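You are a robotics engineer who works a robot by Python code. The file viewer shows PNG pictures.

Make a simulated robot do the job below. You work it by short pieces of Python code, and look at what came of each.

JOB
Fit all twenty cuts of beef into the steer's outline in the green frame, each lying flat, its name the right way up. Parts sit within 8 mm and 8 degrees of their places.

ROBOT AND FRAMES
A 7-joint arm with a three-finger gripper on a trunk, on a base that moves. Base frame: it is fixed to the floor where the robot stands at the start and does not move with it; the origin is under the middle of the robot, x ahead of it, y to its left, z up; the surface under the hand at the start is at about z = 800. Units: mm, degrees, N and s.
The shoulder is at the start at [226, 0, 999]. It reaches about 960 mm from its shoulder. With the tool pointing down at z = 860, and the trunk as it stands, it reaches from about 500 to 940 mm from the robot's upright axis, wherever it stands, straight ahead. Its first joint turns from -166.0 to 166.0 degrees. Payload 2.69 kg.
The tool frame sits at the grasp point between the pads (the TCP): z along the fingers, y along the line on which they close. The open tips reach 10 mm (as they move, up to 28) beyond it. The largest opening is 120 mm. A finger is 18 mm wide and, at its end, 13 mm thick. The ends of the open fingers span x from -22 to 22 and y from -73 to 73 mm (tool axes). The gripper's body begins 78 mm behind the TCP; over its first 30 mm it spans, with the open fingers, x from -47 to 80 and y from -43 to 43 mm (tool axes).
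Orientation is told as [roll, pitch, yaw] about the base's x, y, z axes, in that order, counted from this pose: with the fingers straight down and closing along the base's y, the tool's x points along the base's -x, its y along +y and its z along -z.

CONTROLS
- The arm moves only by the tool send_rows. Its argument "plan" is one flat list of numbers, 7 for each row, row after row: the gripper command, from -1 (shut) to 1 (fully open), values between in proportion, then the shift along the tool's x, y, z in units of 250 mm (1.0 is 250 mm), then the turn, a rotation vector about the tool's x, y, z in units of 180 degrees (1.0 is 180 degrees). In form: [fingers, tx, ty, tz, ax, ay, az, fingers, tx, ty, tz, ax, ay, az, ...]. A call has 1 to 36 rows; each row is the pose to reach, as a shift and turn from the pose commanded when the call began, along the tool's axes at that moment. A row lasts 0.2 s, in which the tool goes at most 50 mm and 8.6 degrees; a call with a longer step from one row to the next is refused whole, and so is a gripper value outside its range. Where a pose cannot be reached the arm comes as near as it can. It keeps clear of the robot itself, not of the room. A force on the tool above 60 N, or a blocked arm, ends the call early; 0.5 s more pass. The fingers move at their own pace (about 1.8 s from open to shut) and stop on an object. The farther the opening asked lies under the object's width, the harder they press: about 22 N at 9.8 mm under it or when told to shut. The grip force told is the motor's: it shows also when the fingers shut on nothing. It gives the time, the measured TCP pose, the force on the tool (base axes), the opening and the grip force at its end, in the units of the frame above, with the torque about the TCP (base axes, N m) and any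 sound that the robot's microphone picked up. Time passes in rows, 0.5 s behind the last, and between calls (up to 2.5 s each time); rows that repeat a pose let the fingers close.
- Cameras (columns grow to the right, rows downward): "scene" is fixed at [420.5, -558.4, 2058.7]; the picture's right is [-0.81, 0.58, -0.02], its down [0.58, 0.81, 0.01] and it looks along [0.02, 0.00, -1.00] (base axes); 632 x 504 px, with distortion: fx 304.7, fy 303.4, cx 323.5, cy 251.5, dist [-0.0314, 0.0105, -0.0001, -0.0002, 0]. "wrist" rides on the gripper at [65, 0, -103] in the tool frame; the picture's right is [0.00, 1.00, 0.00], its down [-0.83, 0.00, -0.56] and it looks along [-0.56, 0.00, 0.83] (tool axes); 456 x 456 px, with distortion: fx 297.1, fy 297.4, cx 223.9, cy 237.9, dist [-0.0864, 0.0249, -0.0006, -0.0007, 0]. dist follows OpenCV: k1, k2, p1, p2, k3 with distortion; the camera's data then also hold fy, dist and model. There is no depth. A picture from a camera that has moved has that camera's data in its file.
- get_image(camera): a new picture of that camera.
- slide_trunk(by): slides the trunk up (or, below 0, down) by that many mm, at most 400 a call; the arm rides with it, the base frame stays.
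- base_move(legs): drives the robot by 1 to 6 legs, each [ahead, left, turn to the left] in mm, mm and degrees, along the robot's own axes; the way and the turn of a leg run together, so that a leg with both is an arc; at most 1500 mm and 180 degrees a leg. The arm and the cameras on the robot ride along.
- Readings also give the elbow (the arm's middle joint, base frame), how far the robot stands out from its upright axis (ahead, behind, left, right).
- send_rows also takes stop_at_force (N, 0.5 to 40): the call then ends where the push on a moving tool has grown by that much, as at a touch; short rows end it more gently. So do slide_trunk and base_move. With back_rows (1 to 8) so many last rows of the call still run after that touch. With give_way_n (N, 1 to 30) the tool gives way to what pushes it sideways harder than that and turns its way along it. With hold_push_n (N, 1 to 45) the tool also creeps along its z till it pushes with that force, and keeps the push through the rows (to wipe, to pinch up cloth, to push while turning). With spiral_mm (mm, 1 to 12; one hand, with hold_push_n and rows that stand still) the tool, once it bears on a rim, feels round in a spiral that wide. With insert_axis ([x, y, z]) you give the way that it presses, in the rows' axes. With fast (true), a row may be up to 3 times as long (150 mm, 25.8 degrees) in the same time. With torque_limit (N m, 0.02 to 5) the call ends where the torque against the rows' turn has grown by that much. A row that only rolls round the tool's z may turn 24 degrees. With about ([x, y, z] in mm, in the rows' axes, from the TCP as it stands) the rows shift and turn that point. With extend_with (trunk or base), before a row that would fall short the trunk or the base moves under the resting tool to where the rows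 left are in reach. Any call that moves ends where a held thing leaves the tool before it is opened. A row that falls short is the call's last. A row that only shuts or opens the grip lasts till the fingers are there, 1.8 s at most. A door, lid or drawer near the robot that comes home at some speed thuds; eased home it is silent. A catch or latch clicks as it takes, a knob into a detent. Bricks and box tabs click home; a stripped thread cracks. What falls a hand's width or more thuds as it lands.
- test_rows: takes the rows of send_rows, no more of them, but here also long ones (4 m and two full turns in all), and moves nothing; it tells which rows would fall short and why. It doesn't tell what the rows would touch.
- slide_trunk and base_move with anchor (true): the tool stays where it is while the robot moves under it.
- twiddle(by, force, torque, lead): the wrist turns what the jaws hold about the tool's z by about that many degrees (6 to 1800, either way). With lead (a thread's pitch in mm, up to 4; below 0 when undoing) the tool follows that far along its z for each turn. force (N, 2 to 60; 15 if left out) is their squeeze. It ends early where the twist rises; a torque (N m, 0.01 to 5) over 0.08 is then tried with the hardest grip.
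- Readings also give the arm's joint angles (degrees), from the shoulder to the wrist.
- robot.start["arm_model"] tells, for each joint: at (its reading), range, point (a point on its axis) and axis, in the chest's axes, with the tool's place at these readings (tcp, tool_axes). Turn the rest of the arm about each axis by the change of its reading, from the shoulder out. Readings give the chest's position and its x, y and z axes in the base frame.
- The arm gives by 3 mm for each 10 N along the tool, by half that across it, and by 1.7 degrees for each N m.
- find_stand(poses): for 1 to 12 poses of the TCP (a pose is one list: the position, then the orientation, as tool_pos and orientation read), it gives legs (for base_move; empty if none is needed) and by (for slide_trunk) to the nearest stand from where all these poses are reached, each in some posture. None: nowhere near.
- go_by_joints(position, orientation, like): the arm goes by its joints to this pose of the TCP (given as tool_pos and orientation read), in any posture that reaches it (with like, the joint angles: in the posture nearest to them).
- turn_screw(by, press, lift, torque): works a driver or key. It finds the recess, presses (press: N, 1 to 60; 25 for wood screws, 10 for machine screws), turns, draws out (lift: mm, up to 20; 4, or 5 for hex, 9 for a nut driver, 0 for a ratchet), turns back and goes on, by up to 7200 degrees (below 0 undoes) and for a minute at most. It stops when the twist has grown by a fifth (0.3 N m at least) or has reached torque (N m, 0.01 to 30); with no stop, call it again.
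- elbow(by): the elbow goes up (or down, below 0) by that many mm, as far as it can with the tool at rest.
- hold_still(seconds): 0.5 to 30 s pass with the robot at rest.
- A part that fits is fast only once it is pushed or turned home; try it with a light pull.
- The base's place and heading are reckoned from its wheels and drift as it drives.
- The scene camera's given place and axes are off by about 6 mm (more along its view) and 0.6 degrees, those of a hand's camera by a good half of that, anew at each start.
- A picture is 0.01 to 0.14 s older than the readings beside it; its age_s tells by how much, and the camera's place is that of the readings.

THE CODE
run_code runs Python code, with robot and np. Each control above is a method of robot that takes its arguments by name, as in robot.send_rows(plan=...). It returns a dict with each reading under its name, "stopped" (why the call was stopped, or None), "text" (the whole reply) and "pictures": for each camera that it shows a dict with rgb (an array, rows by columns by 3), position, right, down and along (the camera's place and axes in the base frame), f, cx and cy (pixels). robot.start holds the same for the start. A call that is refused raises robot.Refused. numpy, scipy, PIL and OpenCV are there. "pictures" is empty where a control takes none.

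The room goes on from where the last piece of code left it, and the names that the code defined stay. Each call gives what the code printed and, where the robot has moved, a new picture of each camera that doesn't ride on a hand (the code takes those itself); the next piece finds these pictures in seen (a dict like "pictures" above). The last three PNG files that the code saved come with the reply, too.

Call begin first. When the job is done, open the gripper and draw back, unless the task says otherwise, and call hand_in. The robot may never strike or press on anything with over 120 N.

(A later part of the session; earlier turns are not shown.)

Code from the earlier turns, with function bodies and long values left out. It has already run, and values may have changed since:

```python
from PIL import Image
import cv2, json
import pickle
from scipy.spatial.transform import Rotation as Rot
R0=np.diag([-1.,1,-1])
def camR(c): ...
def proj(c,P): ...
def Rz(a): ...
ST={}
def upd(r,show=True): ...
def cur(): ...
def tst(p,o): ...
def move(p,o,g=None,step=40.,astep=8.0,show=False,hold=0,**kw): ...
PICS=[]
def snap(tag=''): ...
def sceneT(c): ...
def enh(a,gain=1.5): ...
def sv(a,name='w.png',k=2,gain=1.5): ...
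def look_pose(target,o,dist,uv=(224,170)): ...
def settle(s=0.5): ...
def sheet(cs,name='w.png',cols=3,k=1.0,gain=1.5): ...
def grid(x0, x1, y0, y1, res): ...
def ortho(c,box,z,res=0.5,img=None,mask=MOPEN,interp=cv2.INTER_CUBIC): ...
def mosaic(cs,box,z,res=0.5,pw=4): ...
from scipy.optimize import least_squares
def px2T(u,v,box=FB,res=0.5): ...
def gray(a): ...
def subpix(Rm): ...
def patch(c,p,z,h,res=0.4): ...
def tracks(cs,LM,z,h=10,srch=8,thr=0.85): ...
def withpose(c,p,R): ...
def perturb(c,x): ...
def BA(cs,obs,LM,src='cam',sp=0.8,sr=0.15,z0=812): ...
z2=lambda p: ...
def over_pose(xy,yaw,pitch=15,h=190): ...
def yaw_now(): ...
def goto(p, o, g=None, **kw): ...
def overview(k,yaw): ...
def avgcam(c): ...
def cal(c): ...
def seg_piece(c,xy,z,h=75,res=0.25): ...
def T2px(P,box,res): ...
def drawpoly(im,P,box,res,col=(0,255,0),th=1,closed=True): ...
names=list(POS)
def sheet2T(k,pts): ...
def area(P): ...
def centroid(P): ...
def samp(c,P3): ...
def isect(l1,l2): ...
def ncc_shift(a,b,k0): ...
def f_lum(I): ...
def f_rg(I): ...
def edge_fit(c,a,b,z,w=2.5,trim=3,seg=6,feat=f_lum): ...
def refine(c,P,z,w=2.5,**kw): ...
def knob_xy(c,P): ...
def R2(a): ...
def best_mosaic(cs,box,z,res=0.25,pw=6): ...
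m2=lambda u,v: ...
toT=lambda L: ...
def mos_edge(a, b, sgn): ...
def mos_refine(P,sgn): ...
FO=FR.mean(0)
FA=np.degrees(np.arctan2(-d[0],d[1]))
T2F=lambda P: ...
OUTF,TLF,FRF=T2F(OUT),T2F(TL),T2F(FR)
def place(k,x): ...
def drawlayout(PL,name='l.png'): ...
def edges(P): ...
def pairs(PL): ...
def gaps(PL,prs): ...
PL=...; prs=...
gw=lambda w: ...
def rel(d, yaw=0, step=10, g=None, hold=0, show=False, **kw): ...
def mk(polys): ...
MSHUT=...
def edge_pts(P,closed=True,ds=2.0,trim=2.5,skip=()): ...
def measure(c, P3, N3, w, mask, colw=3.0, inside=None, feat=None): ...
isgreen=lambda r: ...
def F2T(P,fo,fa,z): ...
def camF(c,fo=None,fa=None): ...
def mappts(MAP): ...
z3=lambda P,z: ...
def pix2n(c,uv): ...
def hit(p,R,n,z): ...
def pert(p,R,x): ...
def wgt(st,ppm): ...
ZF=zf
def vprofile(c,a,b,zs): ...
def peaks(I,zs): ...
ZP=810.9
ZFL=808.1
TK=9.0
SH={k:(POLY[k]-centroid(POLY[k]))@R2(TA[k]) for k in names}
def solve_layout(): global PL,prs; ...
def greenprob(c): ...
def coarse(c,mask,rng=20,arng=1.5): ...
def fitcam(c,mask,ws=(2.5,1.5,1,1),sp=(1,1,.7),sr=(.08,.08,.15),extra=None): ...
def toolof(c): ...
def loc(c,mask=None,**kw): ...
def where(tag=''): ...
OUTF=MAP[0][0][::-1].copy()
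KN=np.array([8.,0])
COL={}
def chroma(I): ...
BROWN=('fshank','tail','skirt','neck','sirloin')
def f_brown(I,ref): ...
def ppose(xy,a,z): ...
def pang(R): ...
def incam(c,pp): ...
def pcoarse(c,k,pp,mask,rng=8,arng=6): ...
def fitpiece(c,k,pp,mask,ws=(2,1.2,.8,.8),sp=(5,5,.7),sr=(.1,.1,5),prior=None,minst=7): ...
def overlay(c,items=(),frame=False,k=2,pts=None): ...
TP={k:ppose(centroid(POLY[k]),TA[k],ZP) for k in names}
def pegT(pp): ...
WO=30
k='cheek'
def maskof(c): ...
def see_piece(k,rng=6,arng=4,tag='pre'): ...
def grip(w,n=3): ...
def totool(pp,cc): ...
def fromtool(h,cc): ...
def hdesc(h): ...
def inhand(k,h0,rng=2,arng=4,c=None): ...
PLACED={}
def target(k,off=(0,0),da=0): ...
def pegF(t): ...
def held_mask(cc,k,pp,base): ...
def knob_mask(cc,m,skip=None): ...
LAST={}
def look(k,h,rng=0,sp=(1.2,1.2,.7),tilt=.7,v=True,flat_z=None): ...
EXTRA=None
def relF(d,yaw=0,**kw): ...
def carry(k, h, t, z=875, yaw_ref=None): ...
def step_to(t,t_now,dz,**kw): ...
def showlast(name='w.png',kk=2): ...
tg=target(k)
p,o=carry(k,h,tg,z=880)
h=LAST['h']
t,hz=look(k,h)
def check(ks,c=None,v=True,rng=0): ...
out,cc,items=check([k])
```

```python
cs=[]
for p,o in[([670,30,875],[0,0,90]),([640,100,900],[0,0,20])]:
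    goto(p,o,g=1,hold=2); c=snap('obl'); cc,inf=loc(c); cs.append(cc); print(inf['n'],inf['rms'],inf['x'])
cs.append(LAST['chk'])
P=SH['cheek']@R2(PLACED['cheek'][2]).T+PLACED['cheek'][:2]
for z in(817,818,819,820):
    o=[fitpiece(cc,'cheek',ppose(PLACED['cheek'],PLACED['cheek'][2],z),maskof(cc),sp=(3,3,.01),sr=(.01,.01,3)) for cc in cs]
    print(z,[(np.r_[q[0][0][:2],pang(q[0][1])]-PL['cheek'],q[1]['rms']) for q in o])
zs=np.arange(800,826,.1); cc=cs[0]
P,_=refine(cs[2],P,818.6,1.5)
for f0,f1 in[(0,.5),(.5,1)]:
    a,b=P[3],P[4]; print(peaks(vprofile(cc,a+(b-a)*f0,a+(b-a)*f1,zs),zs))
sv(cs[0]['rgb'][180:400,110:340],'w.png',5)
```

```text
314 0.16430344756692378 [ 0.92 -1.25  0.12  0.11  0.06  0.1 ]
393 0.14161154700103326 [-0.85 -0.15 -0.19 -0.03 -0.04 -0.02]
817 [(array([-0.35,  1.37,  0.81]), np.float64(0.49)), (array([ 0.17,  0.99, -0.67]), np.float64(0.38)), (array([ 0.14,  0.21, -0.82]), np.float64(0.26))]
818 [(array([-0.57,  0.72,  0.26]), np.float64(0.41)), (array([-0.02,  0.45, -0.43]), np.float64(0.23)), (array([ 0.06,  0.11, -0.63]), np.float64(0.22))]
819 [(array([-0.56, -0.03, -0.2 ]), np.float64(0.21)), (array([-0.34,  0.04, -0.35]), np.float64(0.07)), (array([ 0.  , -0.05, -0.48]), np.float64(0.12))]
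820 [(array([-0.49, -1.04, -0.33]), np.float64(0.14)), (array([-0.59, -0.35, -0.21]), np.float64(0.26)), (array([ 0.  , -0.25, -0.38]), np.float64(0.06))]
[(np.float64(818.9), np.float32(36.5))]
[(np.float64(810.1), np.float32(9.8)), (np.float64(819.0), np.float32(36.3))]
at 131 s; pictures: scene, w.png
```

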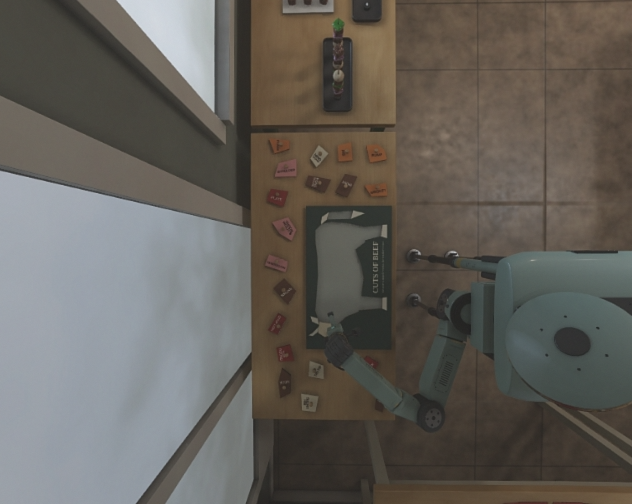

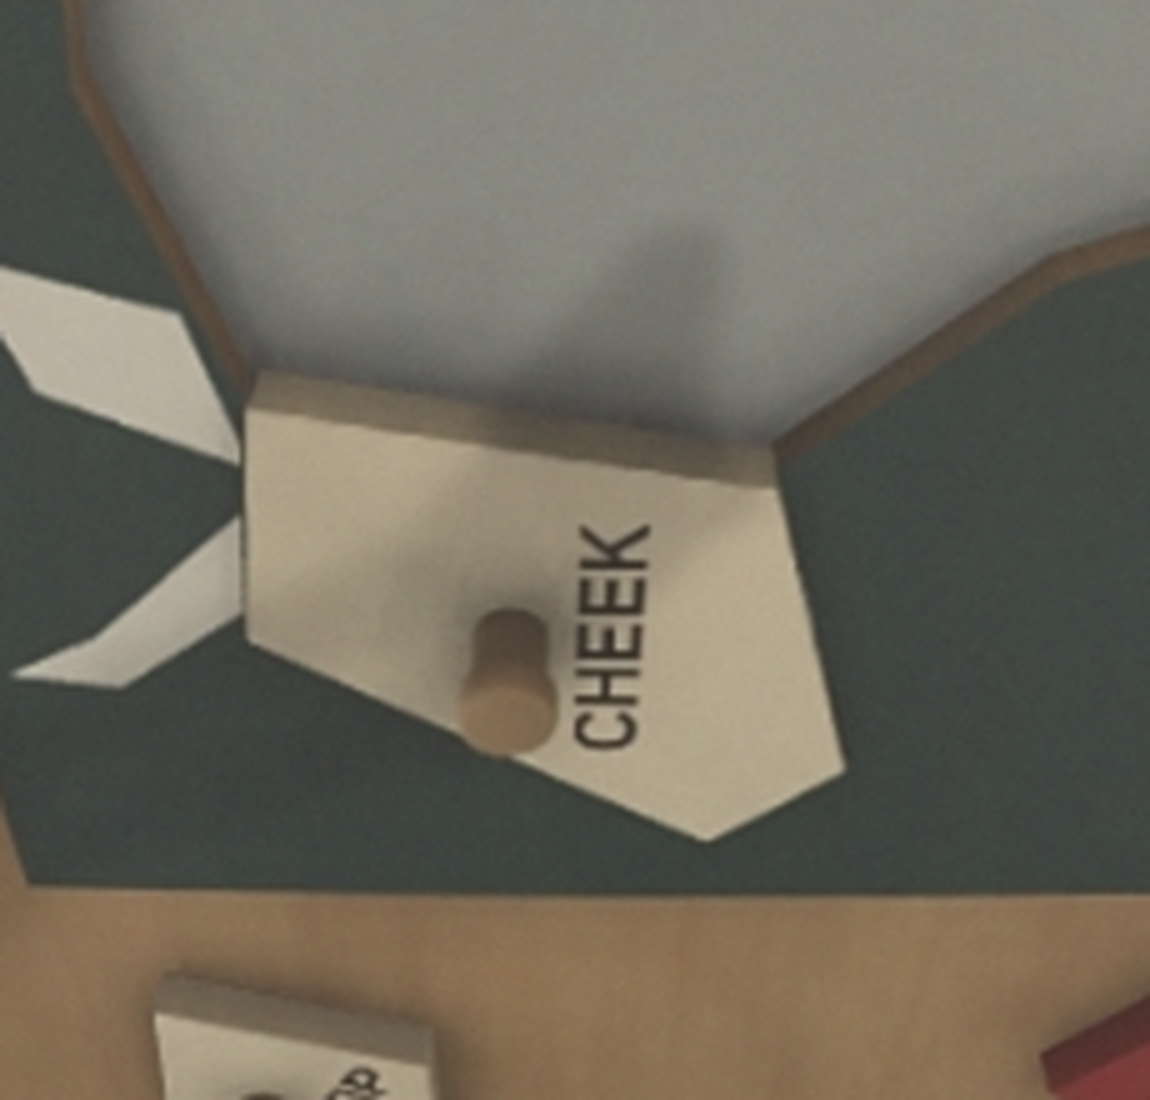

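```python
TK=9.5; ZFL=809.5; ZT=ZFL+TK
PLACED['cheek']=PL['cheek']+np.array([-.25,0,-.35])
TPF={k:ppose(T2F(TP[k][0][:2]),pang(TP[k][1])-FA,ZP) for k in names}
def inview(cc,P,lim=2.0):
    v=(P-cc['position'])@camR(cc); return (v[:,2]>15)&(v[:,0]**2+v[:,1]**2<lim*v[:,2]**2)
def clipfill(cc,m,P):
    # fill the hull of those points that are in view
    ok=inview(cc,P,2.2)
    if ok.sum()>=3:
        hull=cv2.convexHull(proj(cc,P[ok]).astype(np.float32)).round().astype(np.int32); cv2.fillPoly(m,[hull],0)
def knob_mask(cc,m,skip=None):
    m=m.copy(); th=np.linspace(0,2*np.pi,12,endpoint=False); ring=7.8*np.c_[np.cos(th),np.sin(th)]
    for kk,t in PLACED.items(): q=pegF(t); clipfill(cc,m,np.vstack([z3(q+ring,ZT),z3(q+ring,ZT+19)]))
    return m
def frame_mask(cc,m):
    m=m.copy()
    for kk,t in PLACED.items(): P=edge_pts(place(kk,t),ds=5,trim=0)[0]; clipfill(cc,m,np.vstack([z3(P,ZT),z3(P,ZF)]))
    return m
def extra_for(mask,skip=()):
    def ex(cc,w,_m):
        out=[np.zeros((0,3)),np.zeros((0,3)),np.zeros(0),np.zeros(0)]
        for kk,t in PLACED.items():
            if kk in skip: continue
            P,Nn,_,_=edge_pts(place(kk,t),ds=2.5); P3,N3=z3(P,ZT),z3(Nn,0)
            if inview(cc,P3,1.3).sum()<5: continue
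            ch=chroma(COL[kk]); ins=lambda r:np.linalg.norm(chroma(r)-ch,axis=-1)<0.10+0.15*abs(ch[0])
            off,st,ok,ppm=measure(cc,P3,N3,min(w,1.8),mask,colw=1.5,inside=ins,feat=f_brown if kk in BROWN else None); ok&=(st>9)&(ppm>0.9)
            out=[np.concatenate([a,b]) for a,b in zip(out,(P3[ok],N3[ok],off[ok],1/np.sqrt(wgt(st[ok],ppm[ok])**-2+.2**2)))]
        return out
    return ex
def locate(c,m0,rng=0,sp=(1.2,1.2,.7),held=None,skip=()):
    c0=camF(cal(c))
    def masks(cc):
        m=knob_mask(cc,m0 if held is None else held_mask(cc,held[0],fromtool(held[1],cc),m0)); return m,frame_mask(cc,m)
    m,mf=masks(c0)
    if rng: c0,b=coarse(c0,m,rng); m,mf=masks(c0)
    cc,inf=fitcam(c0,mf,sp=sp,sr=(.08,.08,.5 if rng else .15),extra=extra_for(m,skip)); return cc,inf,m
def look(k,h,rng=0,tilt=.7,v=True,flat_z=None):
    c=snap('look'+k); cc,inf,m=locate(c,MSHUT,rng,held=(k,h)); pp0=fromtool(h,cc)
    if flat_z is None: pp,pi=fitpiece(cc,k,pp0,MSHUT,ws=(1.5,1,.8),sp=(1,1,.4),sr=(tilt,tilt,2))
    else: pp,pi=fitpiece(cc,k,ppose(pp0[0],pang(pp0[1]),flat_z),MSHUT,ws=(1.5,1,.8),sp=(2,2,.3),sr=(.3,.3,3))
    t=np.r_[pp[0][:2],pang(pp[1])]; bot=(z3(SH[k],-TK)@pp[1].T+pp[0])[:,2]
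    LAST.update(cc=cc,pp=pp,inf=inf,pi=pi,t=t,bot=bot,h=totool(pp,cc),c=c)
    if v: print(' d',t-PL[k],'bot %.1f..%.1f'%(bot.min()-ZFL,bot.max()-ZFL),'cam',inf['n'],round(inf['rms'],2),inf['x'][:3].round(1),'pc',pi['ne'],pi['rms'],pi['x'][:3].round(1),'F',ST['ft_force'])
    return t,bot.mean()-ZFL
def check(ks,c=None,v=True,rng=0):
    c=snap('chk') if c is None else c; cc,inf,m=locate(c,maskof(c),rng,skip=ks[:1]); items=[]; out={}
    for kk in ks:
        t=PLACED[kk]; pp,pi=fitpiece(cc,kk,ppose(t,t[2],ZT),m,ws=(2,1.2,.8,.8),sp=(3,3,.15),sr=(.1,.1,3))
        p2,pi2=fitpiece(cc,kk,pp,m,ws=(.8,.8),sp=(3,3,3),sr=(3,3,3))
        items.append((kk,pp)); out[kk]=(np.r_[pp[0][:2],pang(pp[1])],pi)
        if v: print(' check',kk,out[kk][0]-PL[kk],pi['ne'],pi['rms'],'free z,tilt',pi2['x'][2:5].round(1),'cam',inf['n'],round(inf['rms'],2))
    LAST.update(chk=cc,items=items); return out,cc,items
def refit_frame(cs,rng=20):
    global FO,FA
    A=[];B=[];ang=[]
    for c in cs:
        cc,inf,m=locate(c,maskof(c),rng,sp=(3,3,.7)); ct=cal(c)
        a=Rot.from_matrix(camR(ct)@camR(cc).T).as_rotvec(degrees=True)[2]; ang.append(a); A.append(ct['position']); B.append(cc['position'])
        print('  n',inf['n'],round(inf['rms'],2),'ang %.2f'%a,ct['position'][:2]-R2(a)@cc['position'][:2],'dz %.1f'%(cc['position'][2]-ct['position'][2]))
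    FA=float(np.mean(ang)); FO=np.mean([a[:2]-R2(FA)@b[:2] for a,b in zip(A,B)],0); print('frame',FO,FA); return cc
def shift_base(left,ahead=0):
    p,R=cur(); r=robot.base_move(legs=[[ahead,left,0]]); upd(r); print(ST['robot x, y, heading'])
goto([640,-30,940],[0,0,90],g=1)
shift_base(100)
cs=[]
for p,o in[([640,20,940],[0,0,110]),([620,-120,940],[0,0,100])]:
    goto(p,o,hold=2); cs.append(snap('reloc'))
cc=refit_frame(cs); Image.fromarray(overlay(cc,[],True)).save('w.png')
```

```text
err 3.3 0.6 t 133.1 T [637.27 -28.76 938.6 ] ori [-0.1 -0.2 90.6] F [-0.4, 0.2, 0.0] w 120.1 0.1 q [-58.5, 110.7, 75.4, 114.7, 65.3, 94.0, 29.4] stop None
t 134.7 T [638.71  70.9  937.5 ] ori [-0.1 -0.2 90.3] F [0.3, 0.3, 0.0] w 120.1 0.0 q [-58.5, 110.7, 75.4, 114.7, 65.3, 94.0, 29.6] stop None
[58.8, 82.9, -36.1]
  n 378 0.15 ang -0.84 [589.18 -89.12] dz 0.1
  n 446 0.21 ang -0.75 [589.07 -87.87] dz -0.2
frame [589.18 -88.51] -0.7976905308760047
at 137 s; pictures: scene, w.png
```

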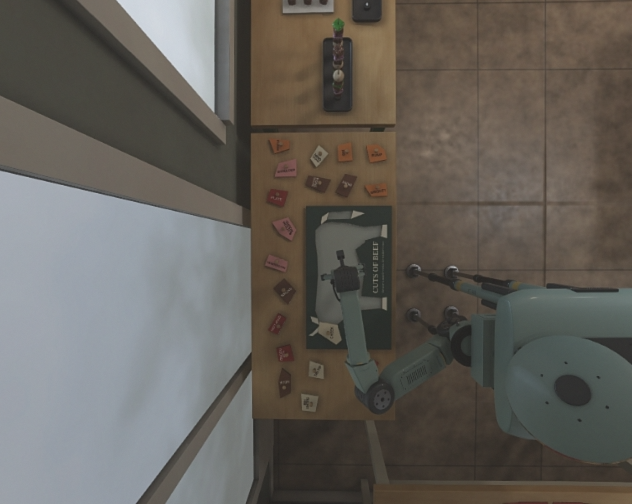

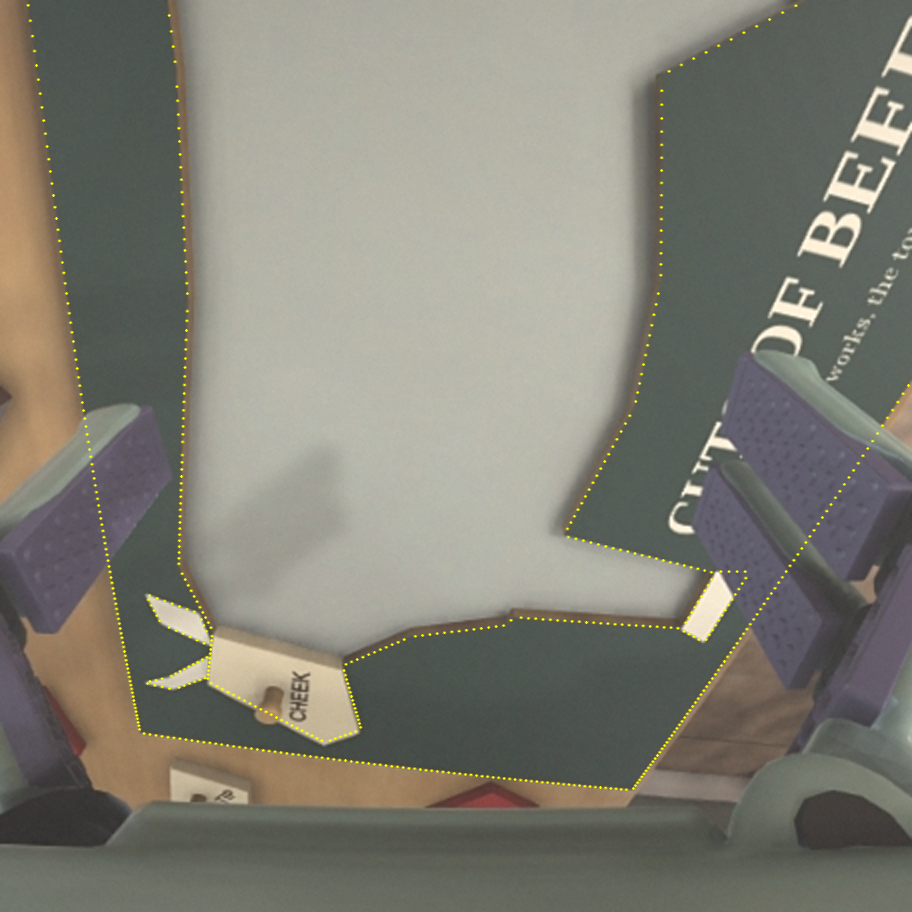

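```python
def sep(A,B):
    # signed separation of two convex polygons (anticlockwise)
    best=-1e9
    for P,Q in((A,B),(B,A)):
        t=np.roll(P,-1,0)-P; n=np.c_[t[:,1],-t[:,0]]/np.linalg.norm(t,axis=1)[:,None]
        best=max(best,((Q[None]-P[:,None])*n[:,None]).sum(-1).min(1).max())
    return best
def clearance(k,t,detail=False):
    A=place(k,t); W=(TLF if k=='tail' else OUTF); Wc=W.astype(np.float32).reshape(-1,1,2); Ac=A.astype(np.float32).reshape(-1,1,2)
    d={'wall':min(min(cv2.pointPolygonTest(Wc,(float(p[0]),float(p[1])),True) for p in A),min(-cv2.pointPolygonTest(Ac,(float(p[0]),float(p[1])),True) for p in W))}
    for kk,tt in PLACED.items():
        if kk!=k and np.linalg.norm(tt[:2]-t[:2])<130: d[kk]=sep(A,place(kk,tt))
    return d if detail else min(d.values())
def plan_target(k,gfix=0.55):
    free=[n for n in names if n not in PLACED and n!='tail']
    if k=='tail': return PL[k].copy()
    sel=[p for p in prs if p[0] in free or p[2] in free]
    fixed=lambda n:n not in free
    tgt=np.array([gfix if ((p[0]==k and fixed(p[2])) or (p[2]==k and fixed(p[0]))) else (1.0 if 'OUT' in(p[0],p[2]) else 1.6) for p in sel])
    wt=np.array([2. if t==gfix else 1. for t in tgt])
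    def f(x):
        P=dict(PL); P.update(PLACED); P.update({n:x[3*i:3*i+3] for i,n in enumerate(free)})
        return np.r_[((gaps(P,sel)-tgt[:,None])*wt[:,None]).ravel(),(x-x0)*.1]
    x0=np.concatenate([PL[n] for n in free]); x=least_squares(f,x0).x; i=free.index(k); return x[3*i:3*i+3]
def plan_drop(k,tf,want=2.2,rmax=6):
    best=None
    for dx in np.arange(-rmax,rmax+.01,.25):
        for dy in np.arange(-rmax,rmax+.01,.25):
            r=np.hypot(dx,dy)
            if r>rmax: continue
            cl=clearance(k,tf+[dx,dy,0]); s=min(cl,want)-0.06*r
            if best is None or s>best[0]: best=(s,np.array([dx,dy,0]),cl)
    return tf+best[1],best[2]
def see_piece(k,rng=6,arng=4,v=True):
    c=snap('pre'+k); cc=camF(cal(c)); m=maskof(c)
    pp=pcoarse(cc,k,TPF[k],m,rng,arng) if rng else TPF[k]
    pp,inf=fitpiece(cc,k,pp,m,sp=(5,5,.8),sr=(.1,.1,5)); tp,tR=toolof(cc); d=pegT(pp)-tp
    if v: print(' ',k,'peg-tcp',d,'moved',(pp[0]-TPF[k][0]).round(1),'%.1f'%(pang(pp[1])-pang(TPF[k][1])),'n',inf['ne'],inf['rms'])
    assert inf['n']>25 and inf['rms']<.3 and sum(n>3 for n in inf['ne'])>=2,'bad fit'
    return pp,d,inf,cc
def wrap(a): return (a+180)%360-180
def yaws(k,mid=110):
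    dl=wrap(PL[k][2]-pang(TPF[k][1])); return mid-dl/2,mid+dl/2
ZC=885
def safe_up(z=ZC):
    p,_=cur()
    if p[2]<z-8: rel([0,0,z-p[2]],step=20)
def pick(k,mid=110):
    y0,y1=yaws(k,mid); p=F2T([pegT(TPF[k])[:2]],FO,FA,ZC)[0]; safe_up()
    goto(p,[0,0,y0],g=gw(WO),hold=2); print('pick',k,'yaws %.0f %.0f'%(y0,y1),ST['joint angles'])
    assert np.linalg.norm(cur()[0]-p)<8 and abs(ST['width']-WO)<3
    pp,d,inf,cc=see_piece(k,8,4); TPF[k]=ppose(pp[0],pang(pp[1]),ZP)
    relF([d[0],d[1],d[2]+54],hold=1)
    pp,d,inf,cc=see_piece(k,3,1); assert np.abs(d[:2]).max()<4
    r=relF([d[0],d[1],d[2]+36],step=3,stop_at_force=4); assert not r['stopped']
    pp,d,inf,cc=see_piece(k,0); assert np.abs(d[:2]).max()<3
    r=relF([d[0],d[1],d[2]+30.8],step=1.5,stop_at_force=4,hold=1)
    pp,d,inf,cc=see_piece(k,0); h0=totool(pp,cc)
    grip(0); print('  width',ST['width'],ST['gripper_force'],ST['ft_force']); assert 11<ST['width']<16
    rel([0,0,6],step=2); rel([0,0,38],step=15,hold=2)
    c=snap('hand'+k); cc=camF(cal(c)); pp=fromtool((h0[0]*[1,1,1]+[.3,.7,-.5],h0[1]),cc)
    pp=pcoarse(cc,k,pp,MSHUT,2,6); pp,inf=fitpiece(cc,k,pp,MSHUT,sp=(3,3,.5),sr=(1,1,5)); h=totool(pp,cc)
    print('  in hand',hdesc(h),inf['ne'],inf['rms'],'turn %.1f'%wrap(pang(R0@h[1])-pang(R0@h0[1])))
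    LAST.update(cc=cc,pp=pp,pickim=overlay(cc,[(k,pp)])); assert inf['n']>25 and inf['rms']<.3
    return h,y1
k='neck'; tf=plan_target(k); td,cl=plan_drop(k,tf); print(tf-PL[k],td-PL[k],cl,clearance(k,tf,True))
h,y1=pick(k); Image.fromarray(LAST['pickim']).save('w.png')
```

```text
[0.09 0.66 0.05] [-1.16 -3.09  0.05] 2.336071757007172 {'wall': -0.002341098981000819, 'cheek': np.float64(0.3731280730036872)}
err 6.7 0.3 t 140.9 T [864.34 357.61 888.3 ] ori [ -0.2   0.  159.2] F [-0.3, -0.8, 0.1] w 29.5 0.0 q [-43.4, 102.0, 93.1, 41.5, 80.0, 96.9, 22.0] stop None
pick neck yaws 159 61 [-43.4, 102.0, 93.1, 41.5, 80.0, 96.9, 22.0]
  neck peg-tcp [ -4.59  -0.83 -76.  ] moved [ 1.  -1.8  0.8] 1.1 n [20, 21, 16, 8, 6] 0.43
Traceback (most recent call last):
  File "code38", line 68, in <module>
    h,y1=pick(k); Image.fromarray(LAST['pickim']).save('w.png')
         ~~~~^^^
  File "code38", line 53, in pick
    pp,d,inf,cc=see_piece(k,8,4); TPF[k]=ppose(pp[0],pang(pp[1]),ZP)
                ~~~~~~~~~^^^^^^^
  File "code38", line 40, in see_piece
    assert inf['n']>25 and inf['rms']<.3 and sum(n>3 for n in inf['ne'])>=2,'bad fit'
           ^^^^^^^^^^^^^^^^^^^^^^^^^^^^^^^^^^^^^^^^^^^^^^^^^^^^^^^^^^^^^^^^
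AssertionError: bad fit
at 141 s; pictures: scene
```

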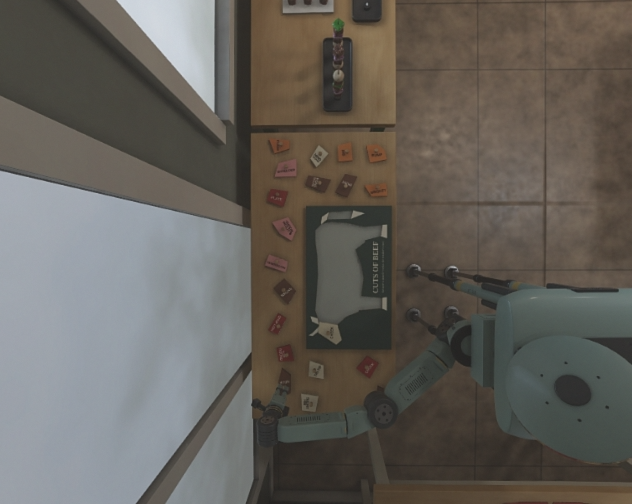

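```python
c=PICS[-1]; cc=camF(cal(c)); m=maskof(c); pp0=pcoarse(cc,k,TPF[k],m,8,4); print(pp0[0]-TPF[k][0],pang(pp0[1])-pang(TPF[k][1]))
pp,inf=fitpiece(cc,k,pp0,m,sp=(5,5,.8),sr=(.1,.1,5))
im=overlay(cc,[(k,pp)],k=4)
for u in inf['uv']: cv2.circle(im,(int(u[0]*4+2),int(u[1]*4+2)),2,(255,0,0),-1)
Image.fromarray(im[300:1100,300:1500]).save('w.png')
f=c['rgb'].astype(float); ch=chroma(cv2.GaussianBlur(f,(0,0),.7))
sheet([np.clip((ch[75:275,75:375,0:1]-.1)*900,0,255).repeat(3,2),np.clip((ch[75:275,75:375,1:2])*700,0,255).repeat(3,2)],'z.png',cols=2,k=2.5,gain=1)
```

```text
[ 1.22 -1.33  0.  ] 1.0
at 141 s; pictures: w.png, z.png
```

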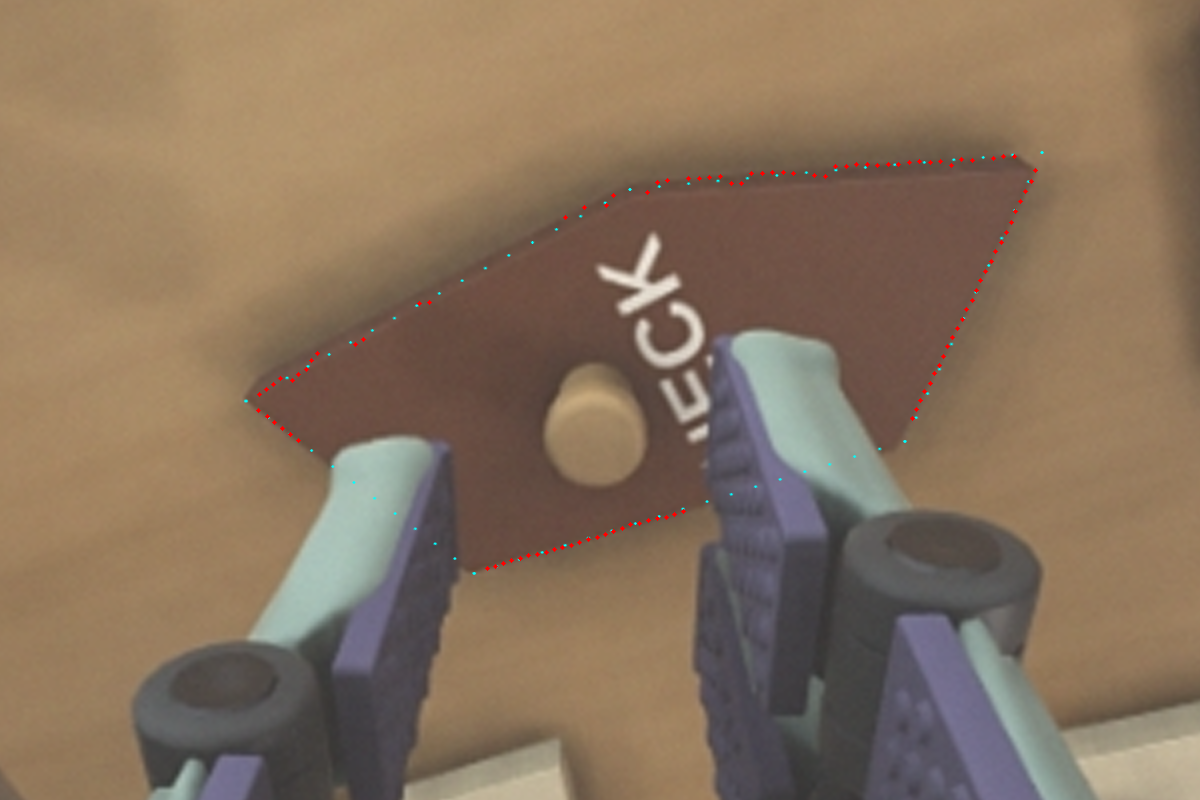

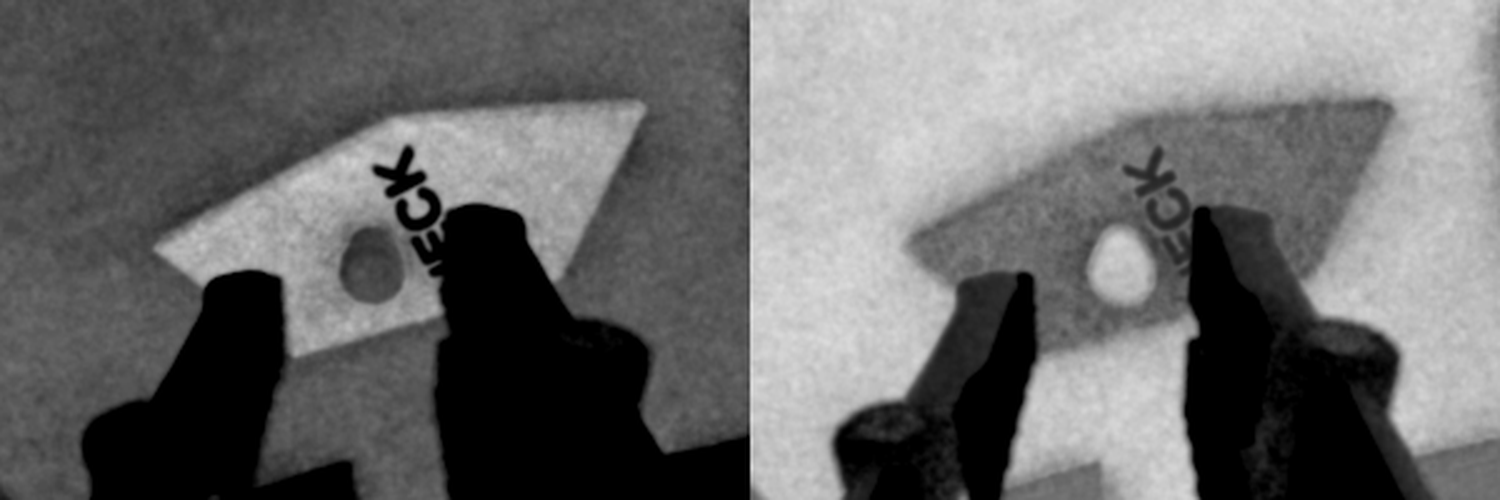

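```python
DARK=BROWN+('plate','strip','tround','chuck')
def f_chroma(I,ref): return 200*np.abs((chroma(I)-chroma(ref))[...,0])
def fitpiece(c,k,pp,mask,ws=(2,1.2,.8,.8),sp=(5,5,.7),sr=(.1,.1,5),prior=None,minst=7,mode='sil'):
    P,Nn,ei,_=edge_pts(SH[k],ds=1.5); pr=1/np.r_[sp,sr]**2
    p0,Rp0=pp if prior is None else prior
    x=np.r_[Rp0.T@(pp[0]-p0),Rot.from_matrix(Rp0.T@pp[1]).as_rotvec(degrees=True)]
    mv=lambda x:(p0+Rp0@x[:3],Rp0@Rot.from_rotvec(x[3:],degrees=True).as_matrix())
    cp=lambda x:(lambda q:(q[1].T@(c['position']-q[0]),q[1].T@Rc))(mv(x)); Rc=camR(c); ch=chroma(COL[k])
    ins=lambda r:np.linalg.norm(chroma(r)-ch,axis=-1)<0.10+0.15*abs(ch[0])
    facing=((cp(x)[0][:2]-P)*Nn).sum(1)>3; zz=np.zeros(len(P)); use=np.ones(len(P),bool)
    if k in DARK:
        if mode=='sil': zz[facing]=-TK
        else: use=~facing
    P3,N3=np.c_[P,zz],z3(Nn,0)
    for it,w in enumerate(ws):
        cc=withpose(c,*cp(x)); off,st,ok,ppm=measure(cc,P3,N3,w,mask,colw=1.5,inside=ins,feat=f_brown if k in BROWN else None); c['f32']=cc['f32']
        if (zz<0).any():
            s=zz<0; off[s],st[s],ok[s],ppm[s]=measure(cc,P3[s],N3[s],w,mask,inside=lambda r:np.linalg.norm(chroma(r)-ch,axis=-1)<0.16+0.2*abs(ch[0]),feat=f_chroma)
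        ok&=(st>minst)&(ppm>0.6)&use
        if ok.sum()<6: return mv(x),dict(n=0,rms=9,x=x,ne=[],sd=np.ones(6)*9,uv=np.zeros((0,2)))
        Pk,Nk,W=P[ok],Nn[ok],wgt(st[ok],ppm[ok]); uv=proj(cc,P3[ok]+N3[ok]*off[ok,None]); n=pix2n(cc,uv); z=zz[ok]
        for sub in range(3):
            X0=hit(*cp(x),n,z); r=((X0-Pk)*Nk).sum(1)
            J=np.stack([((hit(*cp(x+e*.01),n,z)-X0)*Nk).sum(1)/.01 for e in np.eye(6)],1)
            Wr=W**2/(1+(r*W/(6 if it==0 else 3 if it==1 else 2))**2)/8; H=J.T@(J*Wr[:,None])+np.diag(pr)
            x=x+np.linalg.solve(H,-J.T@(r*Wr)-pr*x)
    good=np.abs(r)<.4
    return mv(x),dict(n=int(good.sum()),rms=round(1.48*np.median(np.abs(r)),2),x=x,ne=np.bincount(ei[ok][good],minlength=len(SH[k])).tolist(),sd=np.sqrt(np.diag(np.linalg.inv(H))),uv=uv)
pp,inf=fitpiece(cc,k,pp0,m,sp=(5,5,.8),sr=(.1,.1,5)); print(pp[0]-TPF[k][0],pang(pp[1])-pang(TPF[k][1]),inf['ne'],inf['rms'])
if inf['rms']<.3:
    h,y1=pick(k); Image.fromarray(LAST['pickim']).save('w.png')
```

```text
[-0.27 -0.81 -0.66] -0.10411541321943218 [24, 26, 32, 41, 6] 0.14
pick neck yaws 159 61 [-45.5, 101.8, 92.7, 44.8, 79.5, 96.4, 20.3]
  neck peg-tcp [  0.68  -0.46 -73.93] moved [-0.4 -0.4  0.1] -0.1 n [20, 26, 29, 32, 9] 0.22
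  neck peg-tcp [  0.57  -0.44 -52.96] moved [ 0.6  0.1 -0.4] 0.0 n [21, 27, 35, 38, 10] 0.12
  neck peg-tcp [  0.3   -0.04 -36.62] moved [ 0.6 -0.9 -0.1] -0.0 n [16, 25, 36, 41, 11] 0.11
  neck peg-tcp [ -0.71  -0.01 -30.69] moved [ 1.1  0.4 -0.6] -0.0 n [12, 24, 35, 43, 11] 0.11
  width 13.5 22.0 [0.2, -0.2, -0.2]
  in hand peg [-0.16  0.75 30.38] ang -59.03 tilt(x,y) [0.15 0.5 ] [2, 28, 37, 43, 14] 0.08 turn 2.7
at 148 s; pictures: scene, w.png
```

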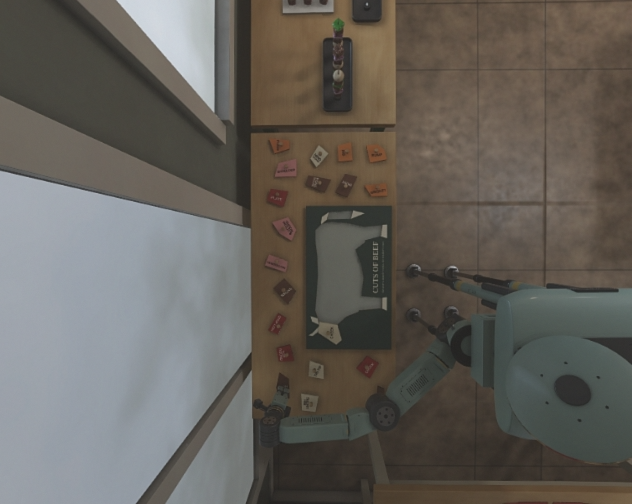

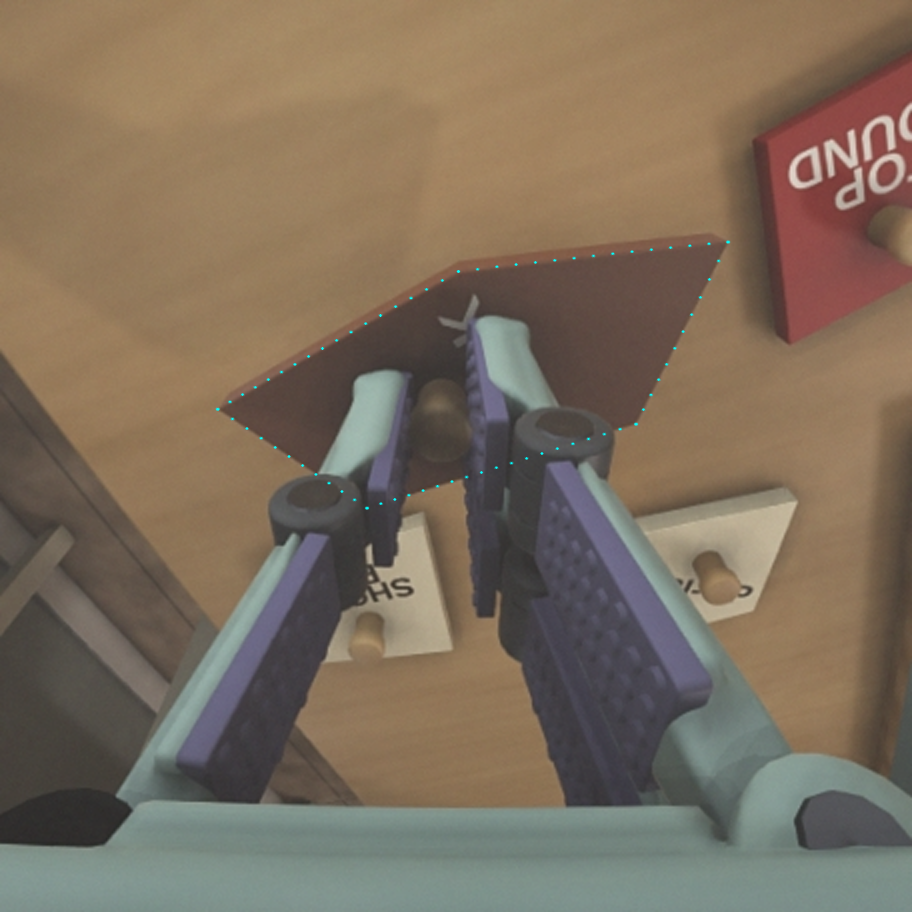

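```python
ZC=897
def extra_for(mask,skip=()):
    def ex(cc,w,_m):
        out=[np.zeros((0,3)),np.zeros((0,3)),np.zeros(0),np.zeros(0)]
        for kk,t in PLACED.items():
            if kk in skip: continue
            P,Nn,_,_=edge_pts(place(kk,t),ds=2.5); P3,N3=z3(P,ZT),z3(Nn,0)
            if inview(cc,P3,1.3).sum()<5: continue
            ch=chroma(COL[kk]); ins=lambda r:np.linalg.norm(chroma(r)-ch,axis=-1)<0.10+0.15*abs(ch[0])
            off,st,ok,ppm=measure(cc,P3,N3,min(w,1.8),mask,colw=1.5,inside=ins,feat=f_brown if kk in BROWN else None); ok&=(st>9)&(ppm>0.9)
            if kk in DARK: ok&=((cc['position'][:2]-P)*Nn).sum(1)<5
            out=[np.concatenate([a,b]) for a,b in zip(out,(P3[ok],N3[ok],off[ok],1/np.sqrt(wgt(st[ok],ppm[ok])**-2+.2**2)))]
        return out
    return ex
def look(k,h,rng=0,v=True,mode='sil',sp=(1,1,.4),sr=(.7,.7,2)):
    c=snap('look'+k); cc,inf,m=locate(c,MSHUT,rng,held=(k,h)); pp0=fromtool(h,cc)
    pp,pi=fitpiece(cc,k,pp0,MSHUT,ws=(1.5,1,.8),sp=sp,sr=sr,mode=mode)
    t=np.r_[pp[0][:2],pang(pp[1])]; bot=(z3(SH[k],-TK)@pp[1].T+pp[0])[:,2]
    LAST.update(cc=cc,pp=pp,inf=inf,pi=pi,t=t,bot=bot-ZFL,h=totool(pp,cc),c=c)
    if v: print('  d',t-PL[k],'cl %.1f'%clearance(k,t),'bot %.1f..%.1f'%(bot.min()-ZFL,bot.max()-ZFL),'cam',inf['n'],round(inf['rms'],2),inf['x'][:3].round(1),'pc',pi['ne'],pi['rms'],pi['x'][[0,1,2,5]].round(1),'F',ST['ft_force'])
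    return t,bot.mean()-ZFL
def plan(k,gmin=.3):
    tf=plan_target(k); td,cl=plan_drop(k,tf)
    for a in np.arange(0,1.01,.05):
        t=tf+(td-tf)*a
        if clearance(k,t)>=min(gmin,cl-.02): break
    print('plan',k,'final',t-PL[k],'drop',td-PL[k],'clear %.2f'%cl); return t,td,cl
def hover(k,h,y1,td,cl):
    safe_up(ZC); p,o=carry(k,h,td,z=ZC,yaw_ref=y1); goto(p,o,hold=2); assert np.linalg.norm(cur()[0]-p)<8
    t,hz=look(k,h,rng=4); assert LAST['inf']['n']>60 and np.abs(t-td).max()<9
    step_to(td,t,33-hz,hold=1)
    t,hz=look(k,h); assert np.abs(t-td).max()<3.5
    r=step_to(td,t,19-hz,hold=1,step=3,stop_at_force=4); assert not r['stopped']
    t,hz=look(k,h)
    if LAST['pi']['n']>30: h=LAST['h']
    r=step_to(td,t,14-LAST['bot'].min(),hold=1,step=1.5,stop_at_force=4); assert not r['stopped']
    for it in range(6):
        t,hz=look(k,h)
        if clearance(k,t)>min(1.3,cl-.3) and LAST['bot'].min()<13.2: break
        step_to(td,t,min(0,max(-2,(12.2 if it==0 else 11.4)-LAST['bot'].min())),hold=2,step=1)
    return h,t,hz
def insert(k,h,t,hz,td,tf):
    r=step_to(t+(td-t)*.5,t,2.5-hz,step=0.7,stop_at_force=3,hold=1)
    t,hz=look(k,h,mode='far',sp=(.5,.5,.3),sr=(.4,.4,2))
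    if hz>5: print('NOT IN'); return None
    for it in range(2):
        if np.abs(pegF(t)-pegF(tf)).max()<.45 and abs(t[2]-tf[2])<.4: break
        r=step_to(tf,t,min(0,1.6-hz),step=0.5,stop_at_force=3,hold=1)
        t,hz=look(k,h,mode='far',sp=(.5,.5,.3),sr=(.4,.4,2))
        if r['stopped']: break
    r=rel([0,0,-hz-1.0],step=0.4,stop_at_force=2.5,hold=1)
    t,hz=look(k,h,mode='far',sp=(.5,.5,.3),sr=(.4,.4,2))
    if hz>2: print('NOT DOWN'); return None
    return t
def check(ks,c=None,v=True,rng=0):
    c=snap('chk') if c is None else c; cc,inf,m=locate(c,maskof(c),rng,skip=ks[:1]); items=[]; out={}
    for kk in ks:
        t=PLACED[kk]; pp,pi=fitpiece(cc,kk,ppose(t,t[2],ZT),m,ws=(1.5,1,.8,.8),sp=(1.5,1.5,.15),sr=(.1,.1,2),mode='far')
        p2,pi2=fitpiece(cc,kk,pp,m,ws=(.8,.8),sp=(3,3,3),sr=(3,3,3),mode='far')
        items.append((kk,pp)); out[kk]=(np.r_[pp[0][:2],pang(pp[1])],pi)
        if v: print('  check',kk,out[kk][0]-PL[kk],'chg',(out[kk][0]-t).round(1),pi['ne'],pi['rms'],'free z,tilt',pi2['x'][2:5].round(1),'cam',inf['n'],round(inf['rms'],2))
    LAST.update(chk=cc,items=items); return out,cc,items
def release(k,t,nb=True):
    PLACED[k]=t.copy(); grip(WO,4); rel([0,0,24],step=4); rel([0,0,30],step=15)
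    xy=F2T([t[:2]],FO,FA,0)[0]; y=yaw_now(); p,o=over_pose(xy,y,pitch=15,h=208)
    if 'every row' not in tst(p,o)['text']: y=110; p,o=over_pose(xy,y,pitch=15,h=208)
    goto(p,o,g=1,hold=5)
    ks=[k]+[kk for kk,d in clearance(k,t,True).items() if kk!='wall' and d<3 and nb]
    out,cc,items=check(ks)
    t1,pi=out[k]
    if pi['n']>40 and pi['rms']<.3: PLACED[k]=t1
    print('  gaps',{a:round(float(b),1) for a,b in clearance(k,PLACED[k],True).items() if b<4})
    LAST['chkim']=overlay(cc,items[:1]); pickle.dump(PLACED,open('placed.pkl','wb'))
tf,td,cl=plan(k); h,t,hz=hover(k,h,y1,td,cl); showlast()
```

```text
plan neck final [-0.1   0.1   0.05] drop [-1.16 -3.09  0.05] clear 2.34
  d [-3.93 -1.56 -0.05] cl -0.7 bot 46.7..47.6 cam 252 0.11 [-0.7 -1.7  0.5] pc [0, 28, 31, 37, 14] 0.1 [-0.1  0.3 -0.1  0.1] F [-0.2, -1.2, 0.6]
  d [ 0.39 -3.03  0.01] cl 0.9 bot 32.8..33.6 cam 260 0.13 [ 1.2  1.  -0.1] pc [0, 28, 33, 38, 13] 0.1 [-0.1  0.3 -0.2  0. ] F [0.8, 0.2, -0.7]
  d [-0.8  -3.19  0.03] cl 2.1 bot 18.4..19.2 cam 272 0.1 [-0.2  0.7  0.9] pc [0, 28, 37, 39, 11] 0.07 [-0.1  0.2 -0.   0.1] F [-0.6, -0.9, -0.6]
  d [-0.76 -3.31 -0.08] cl 2.1 bot 14.0..15.5 cam 265 0.11 [ 0.6  0.9 -0.3] pc [0, 28, 36, 40, 11] 0.08 [-0.  -0.   0.2 -0.1] F [0.1, 0.9, -0.9]
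  d [-1.34 -2.29 -0.01] cl 1.6 bot 12.1..12.8 cam 261 0.12 [0.9 0.9 0.4] pc [1, 28, 36, 42, 12] 0.09 [-0.1  0.1 -0.3 -0. ] F [0.4, -1.0, -0.1]
at 157 s; pictures: scene, w.png
```

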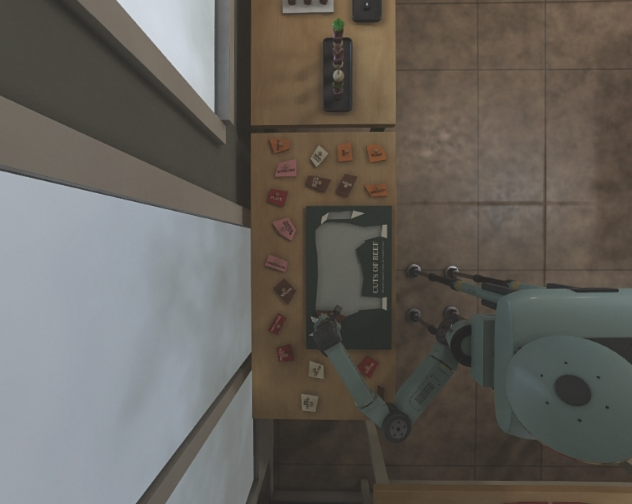

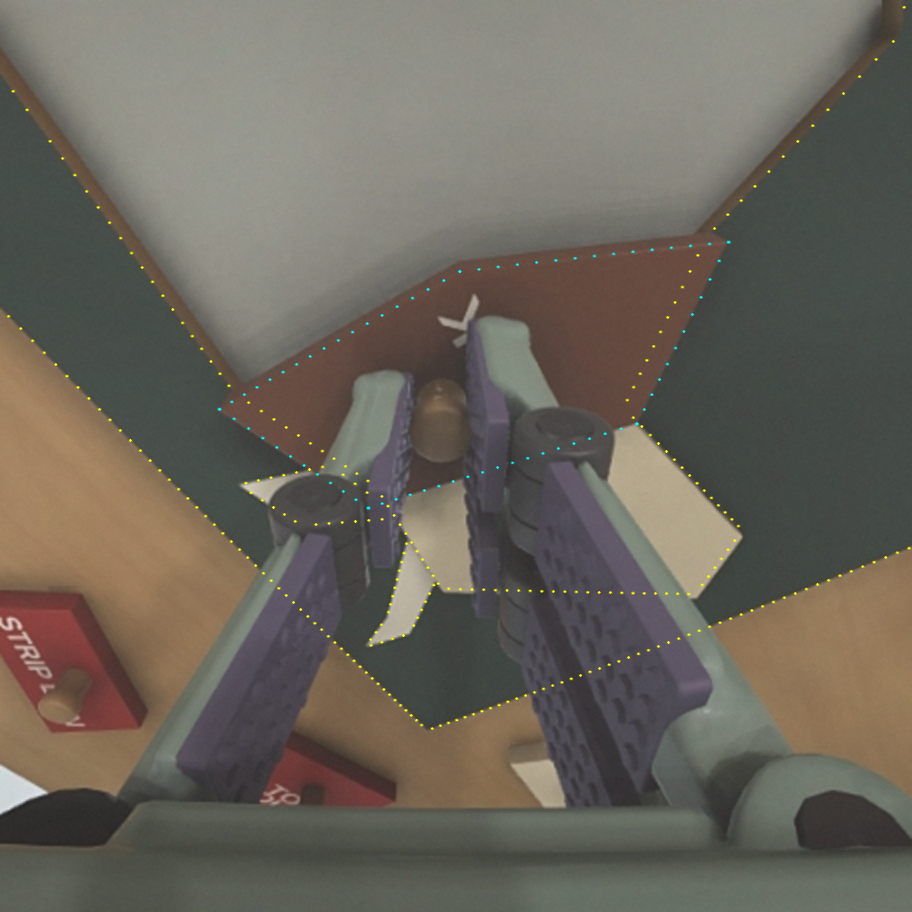

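```python
t=insert(k,h,t,hz,td,tf)
if t is not None: release(k,t); Image.fromarray(LAST['chkim']).save('w.png')
else: showlast()
```

```text
d [-1.48 -3.5   0.03] cl 2.4 bot 3.0..4.0 cam 257 0.11 [0.1 0.1 0.2] pc [1, 28, 0, 0, 9] 0.12 [0.1 0.  0.1 0. ] F [0.0, 0.7, -0.4]
  d [-0.22  0.58  0.15] cl 0.3 bot 1.5..2.4 cam 259 0.1 [0.2 0.8 0.4] pc [0, 28, 0, 0, 11] 0.12 [0.2 0.1 0.1 0.1] F [0.0, 0.5, -0.5]
  d [-0.33 -0.42  0.15] cl 0.7 bot 0.3..1.2 cam 259 0.09 [ 0.5  0.4 -0. ] pc [0, 28, 0, 0, 11] 0.09 [0.1 0.1 0.1 0.1] F [0.0, 0.4, -0.4]
t 164.4 T [678.19  69.03 849.  ] ori [ 0.2  0.1 58.1] F [0.2, 0.0, 0.6] w 13.5 22.2 q [-53.4, 98.9, 83.2, 111.9, 79.0, 93.1, 62.2] stop stopped in row 4: the force on the tool changed by as much as was asked; the commanded pose now lies on the row's line, as far along as the tool got
  d [ 0.7  -0.26 -0.03] cl -0.3 bot -0.4..0.5 cam 260 0.1 [0.1 0.9 0.3] pc [0, 28, 0, 0, 11] 0.08 [ 0.1  0.2  0.1 -0.1] F [0.2, 0.0, 0.6]
  check neck [ 0.79 -0.66  0.18] chg [ 0.1 -0.4  0.2] [43, 18, 37, 43, 26] 0.2 free z,tilt [ 0.9  0.1 -1.3] cam 439 0.11
  check cheek [-0.32  0.05 -0.29] chg [-0.1  0.1  0.1] [56, 13, 39, 47, 27] 0.09 free z,tilt [-0.2  0.2 -0.2] cam 439 0.11
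  gaps {'wall': -0.2, 'cheek': 1.5}
at 170 s; pictures: scene, w.png
```

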